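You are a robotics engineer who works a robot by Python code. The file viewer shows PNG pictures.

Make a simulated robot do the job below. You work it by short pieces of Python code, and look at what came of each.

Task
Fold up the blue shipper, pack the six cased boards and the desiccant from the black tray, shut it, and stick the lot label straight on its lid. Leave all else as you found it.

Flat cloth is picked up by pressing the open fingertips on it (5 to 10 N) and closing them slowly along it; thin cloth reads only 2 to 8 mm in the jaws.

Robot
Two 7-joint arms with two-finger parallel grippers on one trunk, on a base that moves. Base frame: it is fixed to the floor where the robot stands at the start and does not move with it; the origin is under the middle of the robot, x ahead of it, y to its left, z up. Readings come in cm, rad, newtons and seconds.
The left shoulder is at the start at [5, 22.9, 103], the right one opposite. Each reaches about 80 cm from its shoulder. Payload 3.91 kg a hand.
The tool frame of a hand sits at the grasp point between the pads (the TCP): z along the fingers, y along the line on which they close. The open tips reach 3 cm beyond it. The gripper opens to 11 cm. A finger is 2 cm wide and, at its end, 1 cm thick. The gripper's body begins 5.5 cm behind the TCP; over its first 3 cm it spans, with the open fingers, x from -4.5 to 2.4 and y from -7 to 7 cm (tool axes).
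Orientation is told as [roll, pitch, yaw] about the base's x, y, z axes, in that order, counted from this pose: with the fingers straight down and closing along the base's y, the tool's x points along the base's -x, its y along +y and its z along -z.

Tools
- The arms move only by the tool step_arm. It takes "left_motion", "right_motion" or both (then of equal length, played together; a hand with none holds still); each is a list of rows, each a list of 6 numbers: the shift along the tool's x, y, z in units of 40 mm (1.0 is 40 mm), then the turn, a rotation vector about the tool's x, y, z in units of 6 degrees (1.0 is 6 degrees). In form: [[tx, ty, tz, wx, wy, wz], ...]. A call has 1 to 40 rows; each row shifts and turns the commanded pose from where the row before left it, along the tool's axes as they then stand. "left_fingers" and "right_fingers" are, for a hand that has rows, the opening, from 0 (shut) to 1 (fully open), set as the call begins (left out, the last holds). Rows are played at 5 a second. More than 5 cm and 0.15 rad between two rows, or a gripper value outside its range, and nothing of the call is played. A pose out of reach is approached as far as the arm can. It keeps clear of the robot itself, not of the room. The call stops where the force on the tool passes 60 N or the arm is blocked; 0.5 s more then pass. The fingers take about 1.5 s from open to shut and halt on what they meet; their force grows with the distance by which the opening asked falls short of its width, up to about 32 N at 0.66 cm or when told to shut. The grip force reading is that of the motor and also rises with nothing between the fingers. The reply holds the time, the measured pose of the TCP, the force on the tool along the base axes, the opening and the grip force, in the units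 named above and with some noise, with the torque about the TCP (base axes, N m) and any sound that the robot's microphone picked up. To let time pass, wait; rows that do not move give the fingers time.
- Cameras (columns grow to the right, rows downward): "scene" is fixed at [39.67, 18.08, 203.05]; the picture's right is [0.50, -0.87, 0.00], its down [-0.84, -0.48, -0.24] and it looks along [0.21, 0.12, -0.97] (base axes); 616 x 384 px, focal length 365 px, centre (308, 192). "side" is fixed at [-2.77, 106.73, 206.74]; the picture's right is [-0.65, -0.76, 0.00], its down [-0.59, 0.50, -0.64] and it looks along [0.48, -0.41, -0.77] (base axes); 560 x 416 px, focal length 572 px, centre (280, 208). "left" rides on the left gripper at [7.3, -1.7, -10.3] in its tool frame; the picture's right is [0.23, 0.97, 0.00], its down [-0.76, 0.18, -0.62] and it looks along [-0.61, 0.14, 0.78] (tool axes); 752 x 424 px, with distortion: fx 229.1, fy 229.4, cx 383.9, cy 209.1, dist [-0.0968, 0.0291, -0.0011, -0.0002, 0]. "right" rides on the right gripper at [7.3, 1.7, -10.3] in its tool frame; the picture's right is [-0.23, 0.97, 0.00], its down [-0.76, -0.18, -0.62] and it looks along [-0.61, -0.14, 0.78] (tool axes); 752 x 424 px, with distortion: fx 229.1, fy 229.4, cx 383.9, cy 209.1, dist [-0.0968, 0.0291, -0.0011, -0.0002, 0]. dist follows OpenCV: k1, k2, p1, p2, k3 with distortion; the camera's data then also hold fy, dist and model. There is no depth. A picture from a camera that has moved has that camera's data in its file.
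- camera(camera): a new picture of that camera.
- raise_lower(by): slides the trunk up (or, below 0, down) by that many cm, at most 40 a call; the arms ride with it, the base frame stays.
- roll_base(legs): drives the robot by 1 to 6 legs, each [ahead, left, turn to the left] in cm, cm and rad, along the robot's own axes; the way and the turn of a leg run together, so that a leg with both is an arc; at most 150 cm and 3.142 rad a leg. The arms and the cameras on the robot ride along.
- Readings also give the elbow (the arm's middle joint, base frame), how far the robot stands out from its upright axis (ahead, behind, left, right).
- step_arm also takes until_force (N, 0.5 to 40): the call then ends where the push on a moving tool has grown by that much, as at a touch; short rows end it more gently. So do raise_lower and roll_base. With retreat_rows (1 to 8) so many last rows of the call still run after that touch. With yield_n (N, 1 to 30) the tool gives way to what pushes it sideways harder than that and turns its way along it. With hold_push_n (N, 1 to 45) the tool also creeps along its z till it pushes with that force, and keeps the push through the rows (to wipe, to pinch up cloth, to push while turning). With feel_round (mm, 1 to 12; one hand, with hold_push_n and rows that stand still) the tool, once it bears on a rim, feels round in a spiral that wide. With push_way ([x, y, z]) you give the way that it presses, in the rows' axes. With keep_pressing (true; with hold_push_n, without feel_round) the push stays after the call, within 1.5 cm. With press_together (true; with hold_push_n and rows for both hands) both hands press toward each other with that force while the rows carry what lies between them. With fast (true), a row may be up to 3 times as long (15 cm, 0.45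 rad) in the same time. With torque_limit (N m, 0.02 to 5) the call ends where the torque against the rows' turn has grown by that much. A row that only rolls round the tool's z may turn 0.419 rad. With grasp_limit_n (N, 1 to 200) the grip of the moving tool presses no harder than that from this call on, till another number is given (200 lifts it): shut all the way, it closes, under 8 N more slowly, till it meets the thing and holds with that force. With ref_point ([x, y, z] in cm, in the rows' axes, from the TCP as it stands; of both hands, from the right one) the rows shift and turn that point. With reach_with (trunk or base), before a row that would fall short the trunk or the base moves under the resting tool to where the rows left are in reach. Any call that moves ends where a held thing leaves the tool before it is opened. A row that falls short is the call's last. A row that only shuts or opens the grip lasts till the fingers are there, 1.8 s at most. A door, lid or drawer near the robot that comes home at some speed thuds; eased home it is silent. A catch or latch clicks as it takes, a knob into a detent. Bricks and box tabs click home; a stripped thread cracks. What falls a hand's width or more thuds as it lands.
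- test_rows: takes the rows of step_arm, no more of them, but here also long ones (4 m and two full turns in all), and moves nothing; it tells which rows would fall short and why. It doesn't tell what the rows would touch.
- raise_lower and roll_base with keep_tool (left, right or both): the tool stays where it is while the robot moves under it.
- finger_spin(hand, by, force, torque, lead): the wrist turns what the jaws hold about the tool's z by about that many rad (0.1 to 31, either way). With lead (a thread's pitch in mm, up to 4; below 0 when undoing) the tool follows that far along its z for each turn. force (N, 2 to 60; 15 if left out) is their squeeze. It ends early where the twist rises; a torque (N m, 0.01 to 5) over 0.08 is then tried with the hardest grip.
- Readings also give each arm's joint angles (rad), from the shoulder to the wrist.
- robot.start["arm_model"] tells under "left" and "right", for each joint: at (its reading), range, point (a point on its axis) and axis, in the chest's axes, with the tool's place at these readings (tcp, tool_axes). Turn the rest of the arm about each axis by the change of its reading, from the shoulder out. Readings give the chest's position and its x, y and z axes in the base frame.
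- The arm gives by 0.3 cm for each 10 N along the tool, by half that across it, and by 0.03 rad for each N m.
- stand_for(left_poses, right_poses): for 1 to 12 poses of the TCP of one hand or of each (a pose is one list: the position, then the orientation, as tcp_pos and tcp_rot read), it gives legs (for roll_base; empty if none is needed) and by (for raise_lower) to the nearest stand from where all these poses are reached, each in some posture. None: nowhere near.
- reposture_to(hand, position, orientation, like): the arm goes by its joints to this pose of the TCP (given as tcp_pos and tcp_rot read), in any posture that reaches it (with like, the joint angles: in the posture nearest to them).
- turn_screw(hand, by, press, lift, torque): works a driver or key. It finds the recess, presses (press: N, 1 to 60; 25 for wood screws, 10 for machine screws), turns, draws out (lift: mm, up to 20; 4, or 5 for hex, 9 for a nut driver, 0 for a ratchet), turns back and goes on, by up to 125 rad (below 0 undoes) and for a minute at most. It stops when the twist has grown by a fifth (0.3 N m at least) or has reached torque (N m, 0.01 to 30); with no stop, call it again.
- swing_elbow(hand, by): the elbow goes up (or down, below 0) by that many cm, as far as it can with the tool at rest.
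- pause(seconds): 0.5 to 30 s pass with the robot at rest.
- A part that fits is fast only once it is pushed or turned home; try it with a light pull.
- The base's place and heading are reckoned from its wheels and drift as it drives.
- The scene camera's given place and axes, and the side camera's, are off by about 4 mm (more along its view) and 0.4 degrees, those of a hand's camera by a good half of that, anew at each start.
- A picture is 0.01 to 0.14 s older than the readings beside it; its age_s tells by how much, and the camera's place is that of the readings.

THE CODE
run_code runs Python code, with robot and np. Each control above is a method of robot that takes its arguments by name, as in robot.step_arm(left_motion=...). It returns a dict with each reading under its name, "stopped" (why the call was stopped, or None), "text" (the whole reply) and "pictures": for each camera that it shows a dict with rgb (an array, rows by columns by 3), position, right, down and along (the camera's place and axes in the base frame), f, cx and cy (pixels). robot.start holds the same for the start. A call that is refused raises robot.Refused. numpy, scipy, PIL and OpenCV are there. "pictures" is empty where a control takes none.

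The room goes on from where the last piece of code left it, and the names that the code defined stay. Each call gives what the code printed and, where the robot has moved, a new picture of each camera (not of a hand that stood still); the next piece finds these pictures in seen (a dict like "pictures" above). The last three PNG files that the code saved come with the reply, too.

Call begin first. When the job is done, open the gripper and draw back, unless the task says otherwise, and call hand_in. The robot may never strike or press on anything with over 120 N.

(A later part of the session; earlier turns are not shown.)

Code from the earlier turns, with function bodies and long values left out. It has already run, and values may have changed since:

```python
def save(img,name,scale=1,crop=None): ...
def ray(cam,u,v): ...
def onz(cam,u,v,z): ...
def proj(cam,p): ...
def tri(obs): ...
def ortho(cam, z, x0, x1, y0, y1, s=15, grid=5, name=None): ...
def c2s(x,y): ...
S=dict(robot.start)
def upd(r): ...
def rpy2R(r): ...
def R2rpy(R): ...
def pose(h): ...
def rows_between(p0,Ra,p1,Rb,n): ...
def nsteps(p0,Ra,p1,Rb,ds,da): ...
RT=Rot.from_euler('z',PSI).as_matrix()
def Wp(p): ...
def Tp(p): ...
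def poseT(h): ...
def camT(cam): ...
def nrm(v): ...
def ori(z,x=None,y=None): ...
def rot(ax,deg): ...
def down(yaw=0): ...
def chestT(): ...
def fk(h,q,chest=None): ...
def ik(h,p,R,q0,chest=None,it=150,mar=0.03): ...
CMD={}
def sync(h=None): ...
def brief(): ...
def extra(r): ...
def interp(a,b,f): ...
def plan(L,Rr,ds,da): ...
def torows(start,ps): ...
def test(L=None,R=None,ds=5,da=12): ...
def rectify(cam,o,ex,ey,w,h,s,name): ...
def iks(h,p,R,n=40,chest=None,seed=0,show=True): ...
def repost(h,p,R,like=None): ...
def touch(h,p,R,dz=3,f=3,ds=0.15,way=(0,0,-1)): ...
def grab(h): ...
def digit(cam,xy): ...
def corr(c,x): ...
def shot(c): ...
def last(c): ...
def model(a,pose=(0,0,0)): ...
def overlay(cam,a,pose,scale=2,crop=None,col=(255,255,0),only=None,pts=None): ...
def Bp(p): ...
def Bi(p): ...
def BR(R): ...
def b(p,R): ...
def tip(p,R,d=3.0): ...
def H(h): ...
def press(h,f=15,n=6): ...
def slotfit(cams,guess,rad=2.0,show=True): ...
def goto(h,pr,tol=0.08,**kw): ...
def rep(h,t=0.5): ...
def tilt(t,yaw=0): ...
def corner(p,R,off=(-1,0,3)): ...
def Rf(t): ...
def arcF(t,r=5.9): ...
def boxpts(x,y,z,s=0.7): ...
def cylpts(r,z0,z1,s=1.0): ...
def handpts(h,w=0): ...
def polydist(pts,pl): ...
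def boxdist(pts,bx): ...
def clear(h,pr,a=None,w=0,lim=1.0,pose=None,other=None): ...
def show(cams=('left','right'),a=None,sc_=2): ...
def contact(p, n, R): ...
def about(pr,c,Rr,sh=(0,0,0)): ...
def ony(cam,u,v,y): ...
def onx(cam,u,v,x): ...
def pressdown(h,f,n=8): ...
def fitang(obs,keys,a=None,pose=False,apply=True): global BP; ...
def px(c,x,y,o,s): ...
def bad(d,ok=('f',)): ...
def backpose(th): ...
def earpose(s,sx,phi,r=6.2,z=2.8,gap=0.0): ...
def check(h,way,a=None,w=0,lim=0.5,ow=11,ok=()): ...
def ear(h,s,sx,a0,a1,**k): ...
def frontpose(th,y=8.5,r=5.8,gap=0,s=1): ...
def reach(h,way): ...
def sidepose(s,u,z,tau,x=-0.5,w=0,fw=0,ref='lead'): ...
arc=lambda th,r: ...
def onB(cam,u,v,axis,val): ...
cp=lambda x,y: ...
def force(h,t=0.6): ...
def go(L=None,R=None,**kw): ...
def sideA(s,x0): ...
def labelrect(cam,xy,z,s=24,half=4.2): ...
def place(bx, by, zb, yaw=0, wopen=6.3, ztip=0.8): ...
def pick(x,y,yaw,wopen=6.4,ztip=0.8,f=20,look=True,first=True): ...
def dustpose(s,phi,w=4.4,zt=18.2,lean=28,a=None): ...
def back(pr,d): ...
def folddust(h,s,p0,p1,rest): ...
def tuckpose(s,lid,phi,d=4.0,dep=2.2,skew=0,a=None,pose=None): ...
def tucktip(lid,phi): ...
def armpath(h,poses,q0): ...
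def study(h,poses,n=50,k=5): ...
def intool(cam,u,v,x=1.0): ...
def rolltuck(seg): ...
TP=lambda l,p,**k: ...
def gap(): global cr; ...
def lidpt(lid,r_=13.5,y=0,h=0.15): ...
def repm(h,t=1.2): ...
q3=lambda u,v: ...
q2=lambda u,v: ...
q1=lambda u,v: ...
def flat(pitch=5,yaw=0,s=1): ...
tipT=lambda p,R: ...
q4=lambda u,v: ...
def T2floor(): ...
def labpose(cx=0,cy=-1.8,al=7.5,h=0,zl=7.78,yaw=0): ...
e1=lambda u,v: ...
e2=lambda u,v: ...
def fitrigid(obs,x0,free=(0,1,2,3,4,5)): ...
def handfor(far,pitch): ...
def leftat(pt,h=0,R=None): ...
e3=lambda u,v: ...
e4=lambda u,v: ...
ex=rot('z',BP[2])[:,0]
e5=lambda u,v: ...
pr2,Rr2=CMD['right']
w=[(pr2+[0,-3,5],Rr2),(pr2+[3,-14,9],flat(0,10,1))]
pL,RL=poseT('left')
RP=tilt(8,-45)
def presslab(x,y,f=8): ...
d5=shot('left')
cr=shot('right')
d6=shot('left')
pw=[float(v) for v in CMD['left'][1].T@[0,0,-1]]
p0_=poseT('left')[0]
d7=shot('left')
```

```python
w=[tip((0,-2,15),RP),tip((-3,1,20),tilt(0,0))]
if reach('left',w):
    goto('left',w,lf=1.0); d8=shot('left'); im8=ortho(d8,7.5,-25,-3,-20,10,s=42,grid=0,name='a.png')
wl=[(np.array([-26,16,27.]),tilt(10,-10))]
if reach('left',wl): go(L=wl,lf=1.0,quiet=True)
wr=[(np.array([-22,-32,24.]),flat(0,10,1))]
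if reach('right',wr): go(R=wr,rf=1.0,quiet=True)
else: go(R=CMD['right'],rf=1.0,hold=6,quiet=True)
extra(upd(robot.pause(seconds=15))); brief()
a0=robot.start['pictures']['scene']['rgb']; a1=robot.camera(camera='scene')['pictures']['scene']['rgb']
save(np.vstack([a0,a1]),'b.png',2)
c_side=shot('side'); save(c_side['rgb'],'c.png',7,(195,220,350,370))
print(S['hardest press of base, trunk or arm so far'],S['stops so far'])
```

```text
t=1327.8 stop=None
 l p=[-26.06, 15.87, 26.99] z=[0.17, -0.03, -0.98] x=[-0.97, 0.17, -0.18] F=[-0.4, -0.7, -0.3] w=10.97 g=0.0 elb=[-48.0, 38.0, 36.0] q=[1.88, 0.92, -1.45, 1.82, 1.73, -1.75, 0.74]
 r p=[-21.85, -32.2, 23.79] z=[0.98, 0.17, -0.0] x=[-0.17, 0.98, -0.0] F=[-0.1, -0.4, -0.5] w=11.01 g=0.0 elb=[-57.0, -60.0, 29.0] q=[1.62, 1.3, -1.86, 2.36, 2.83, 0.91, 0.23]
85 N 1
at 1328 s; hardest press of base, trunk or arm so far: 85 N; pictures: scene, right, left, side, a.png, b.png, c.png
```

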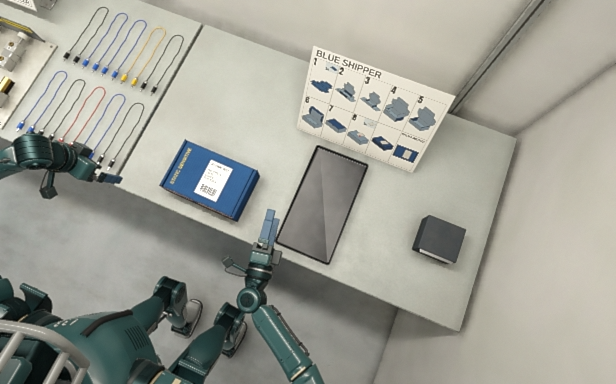

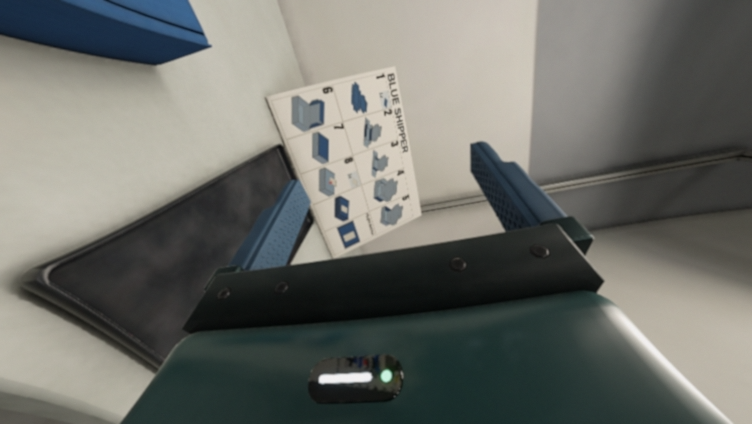

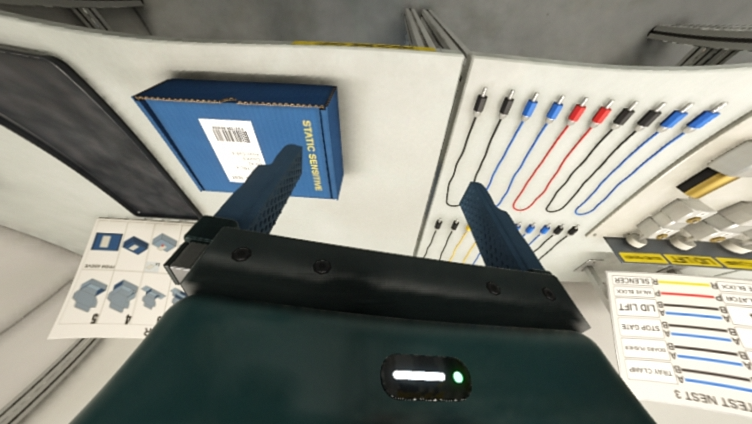

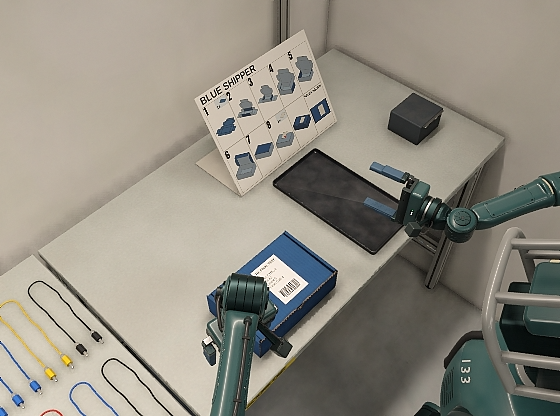

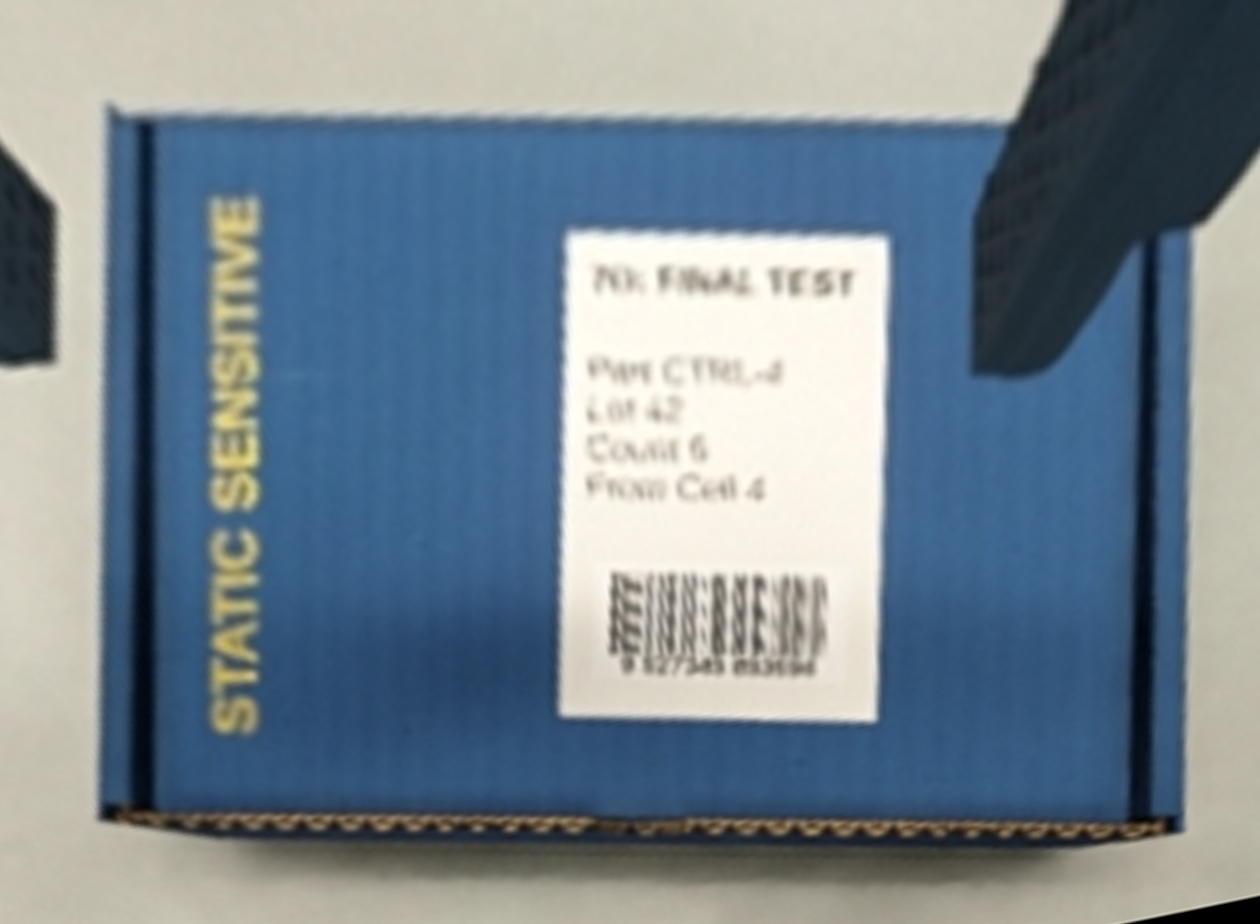

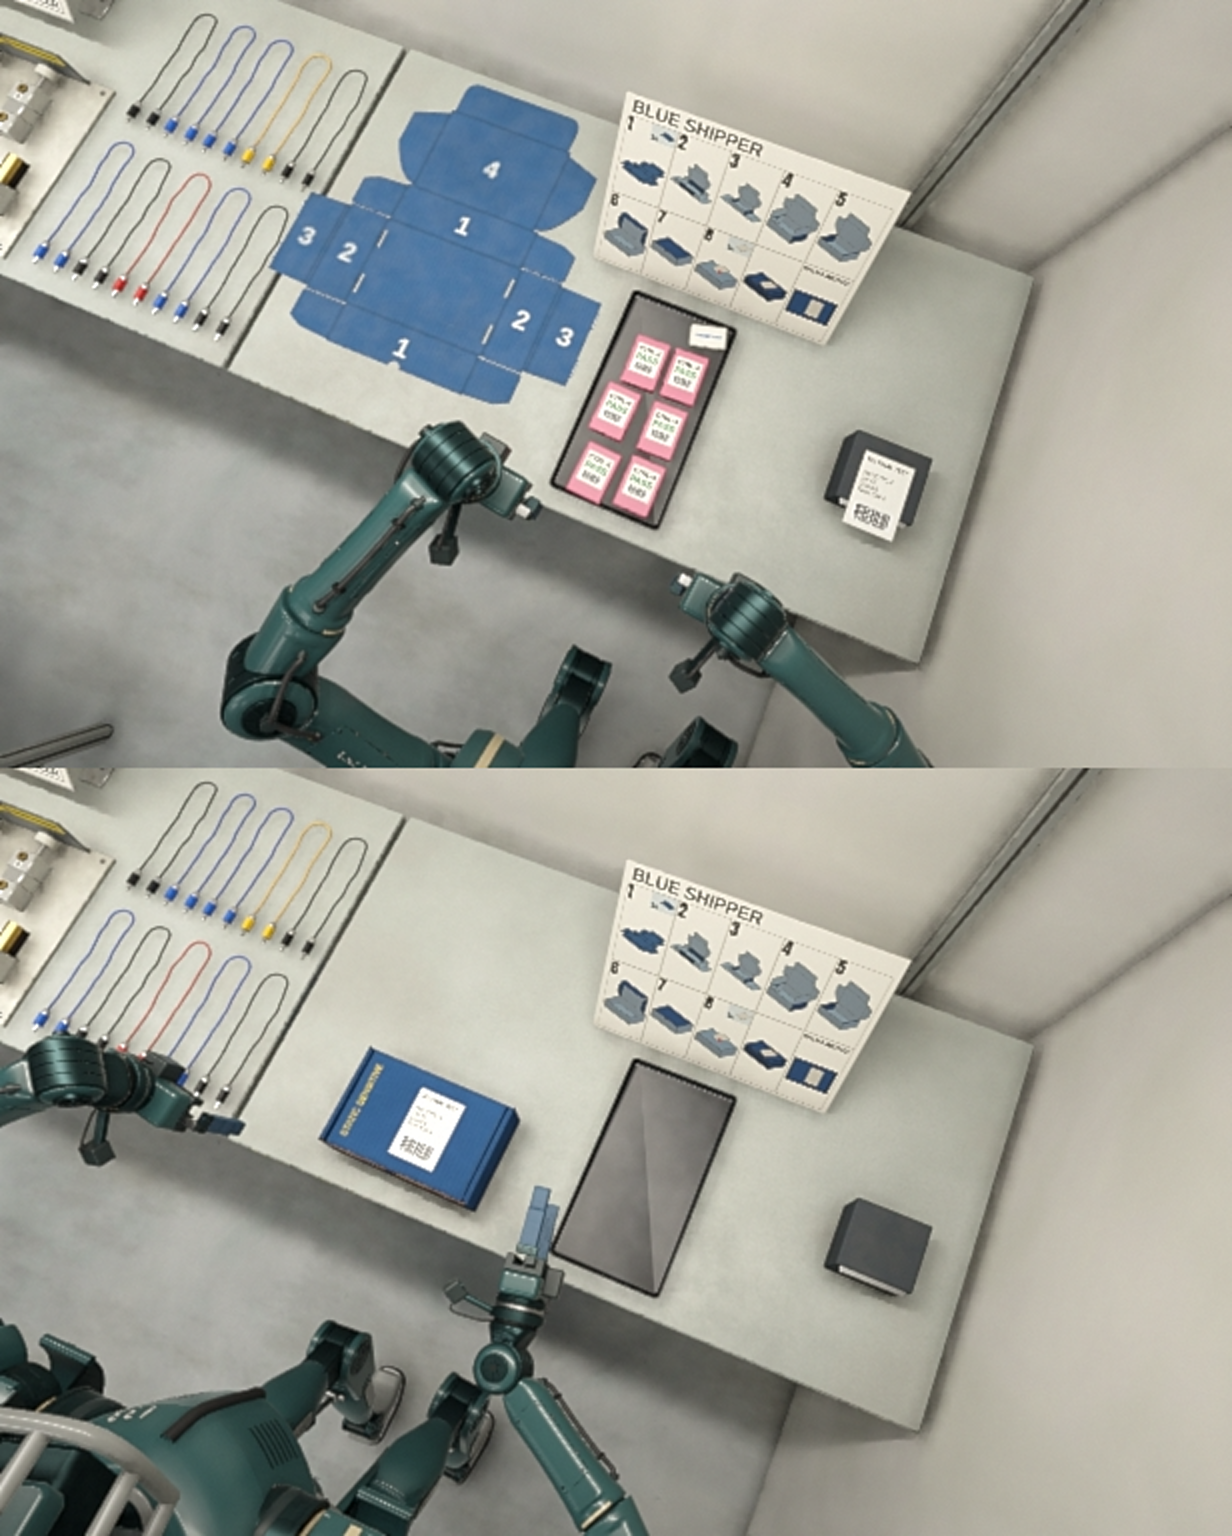

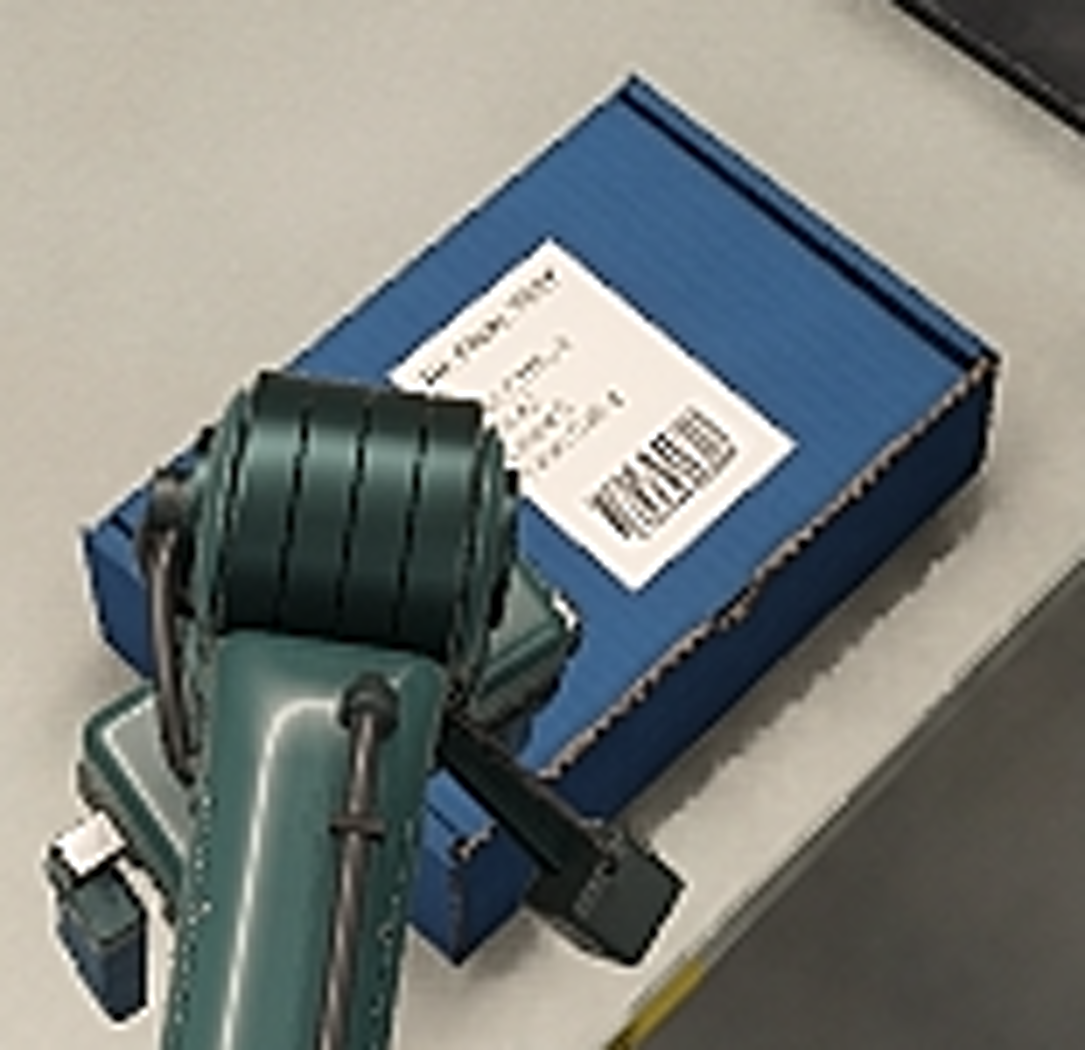

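Request:
hand_in()

```text
Handed in.
```

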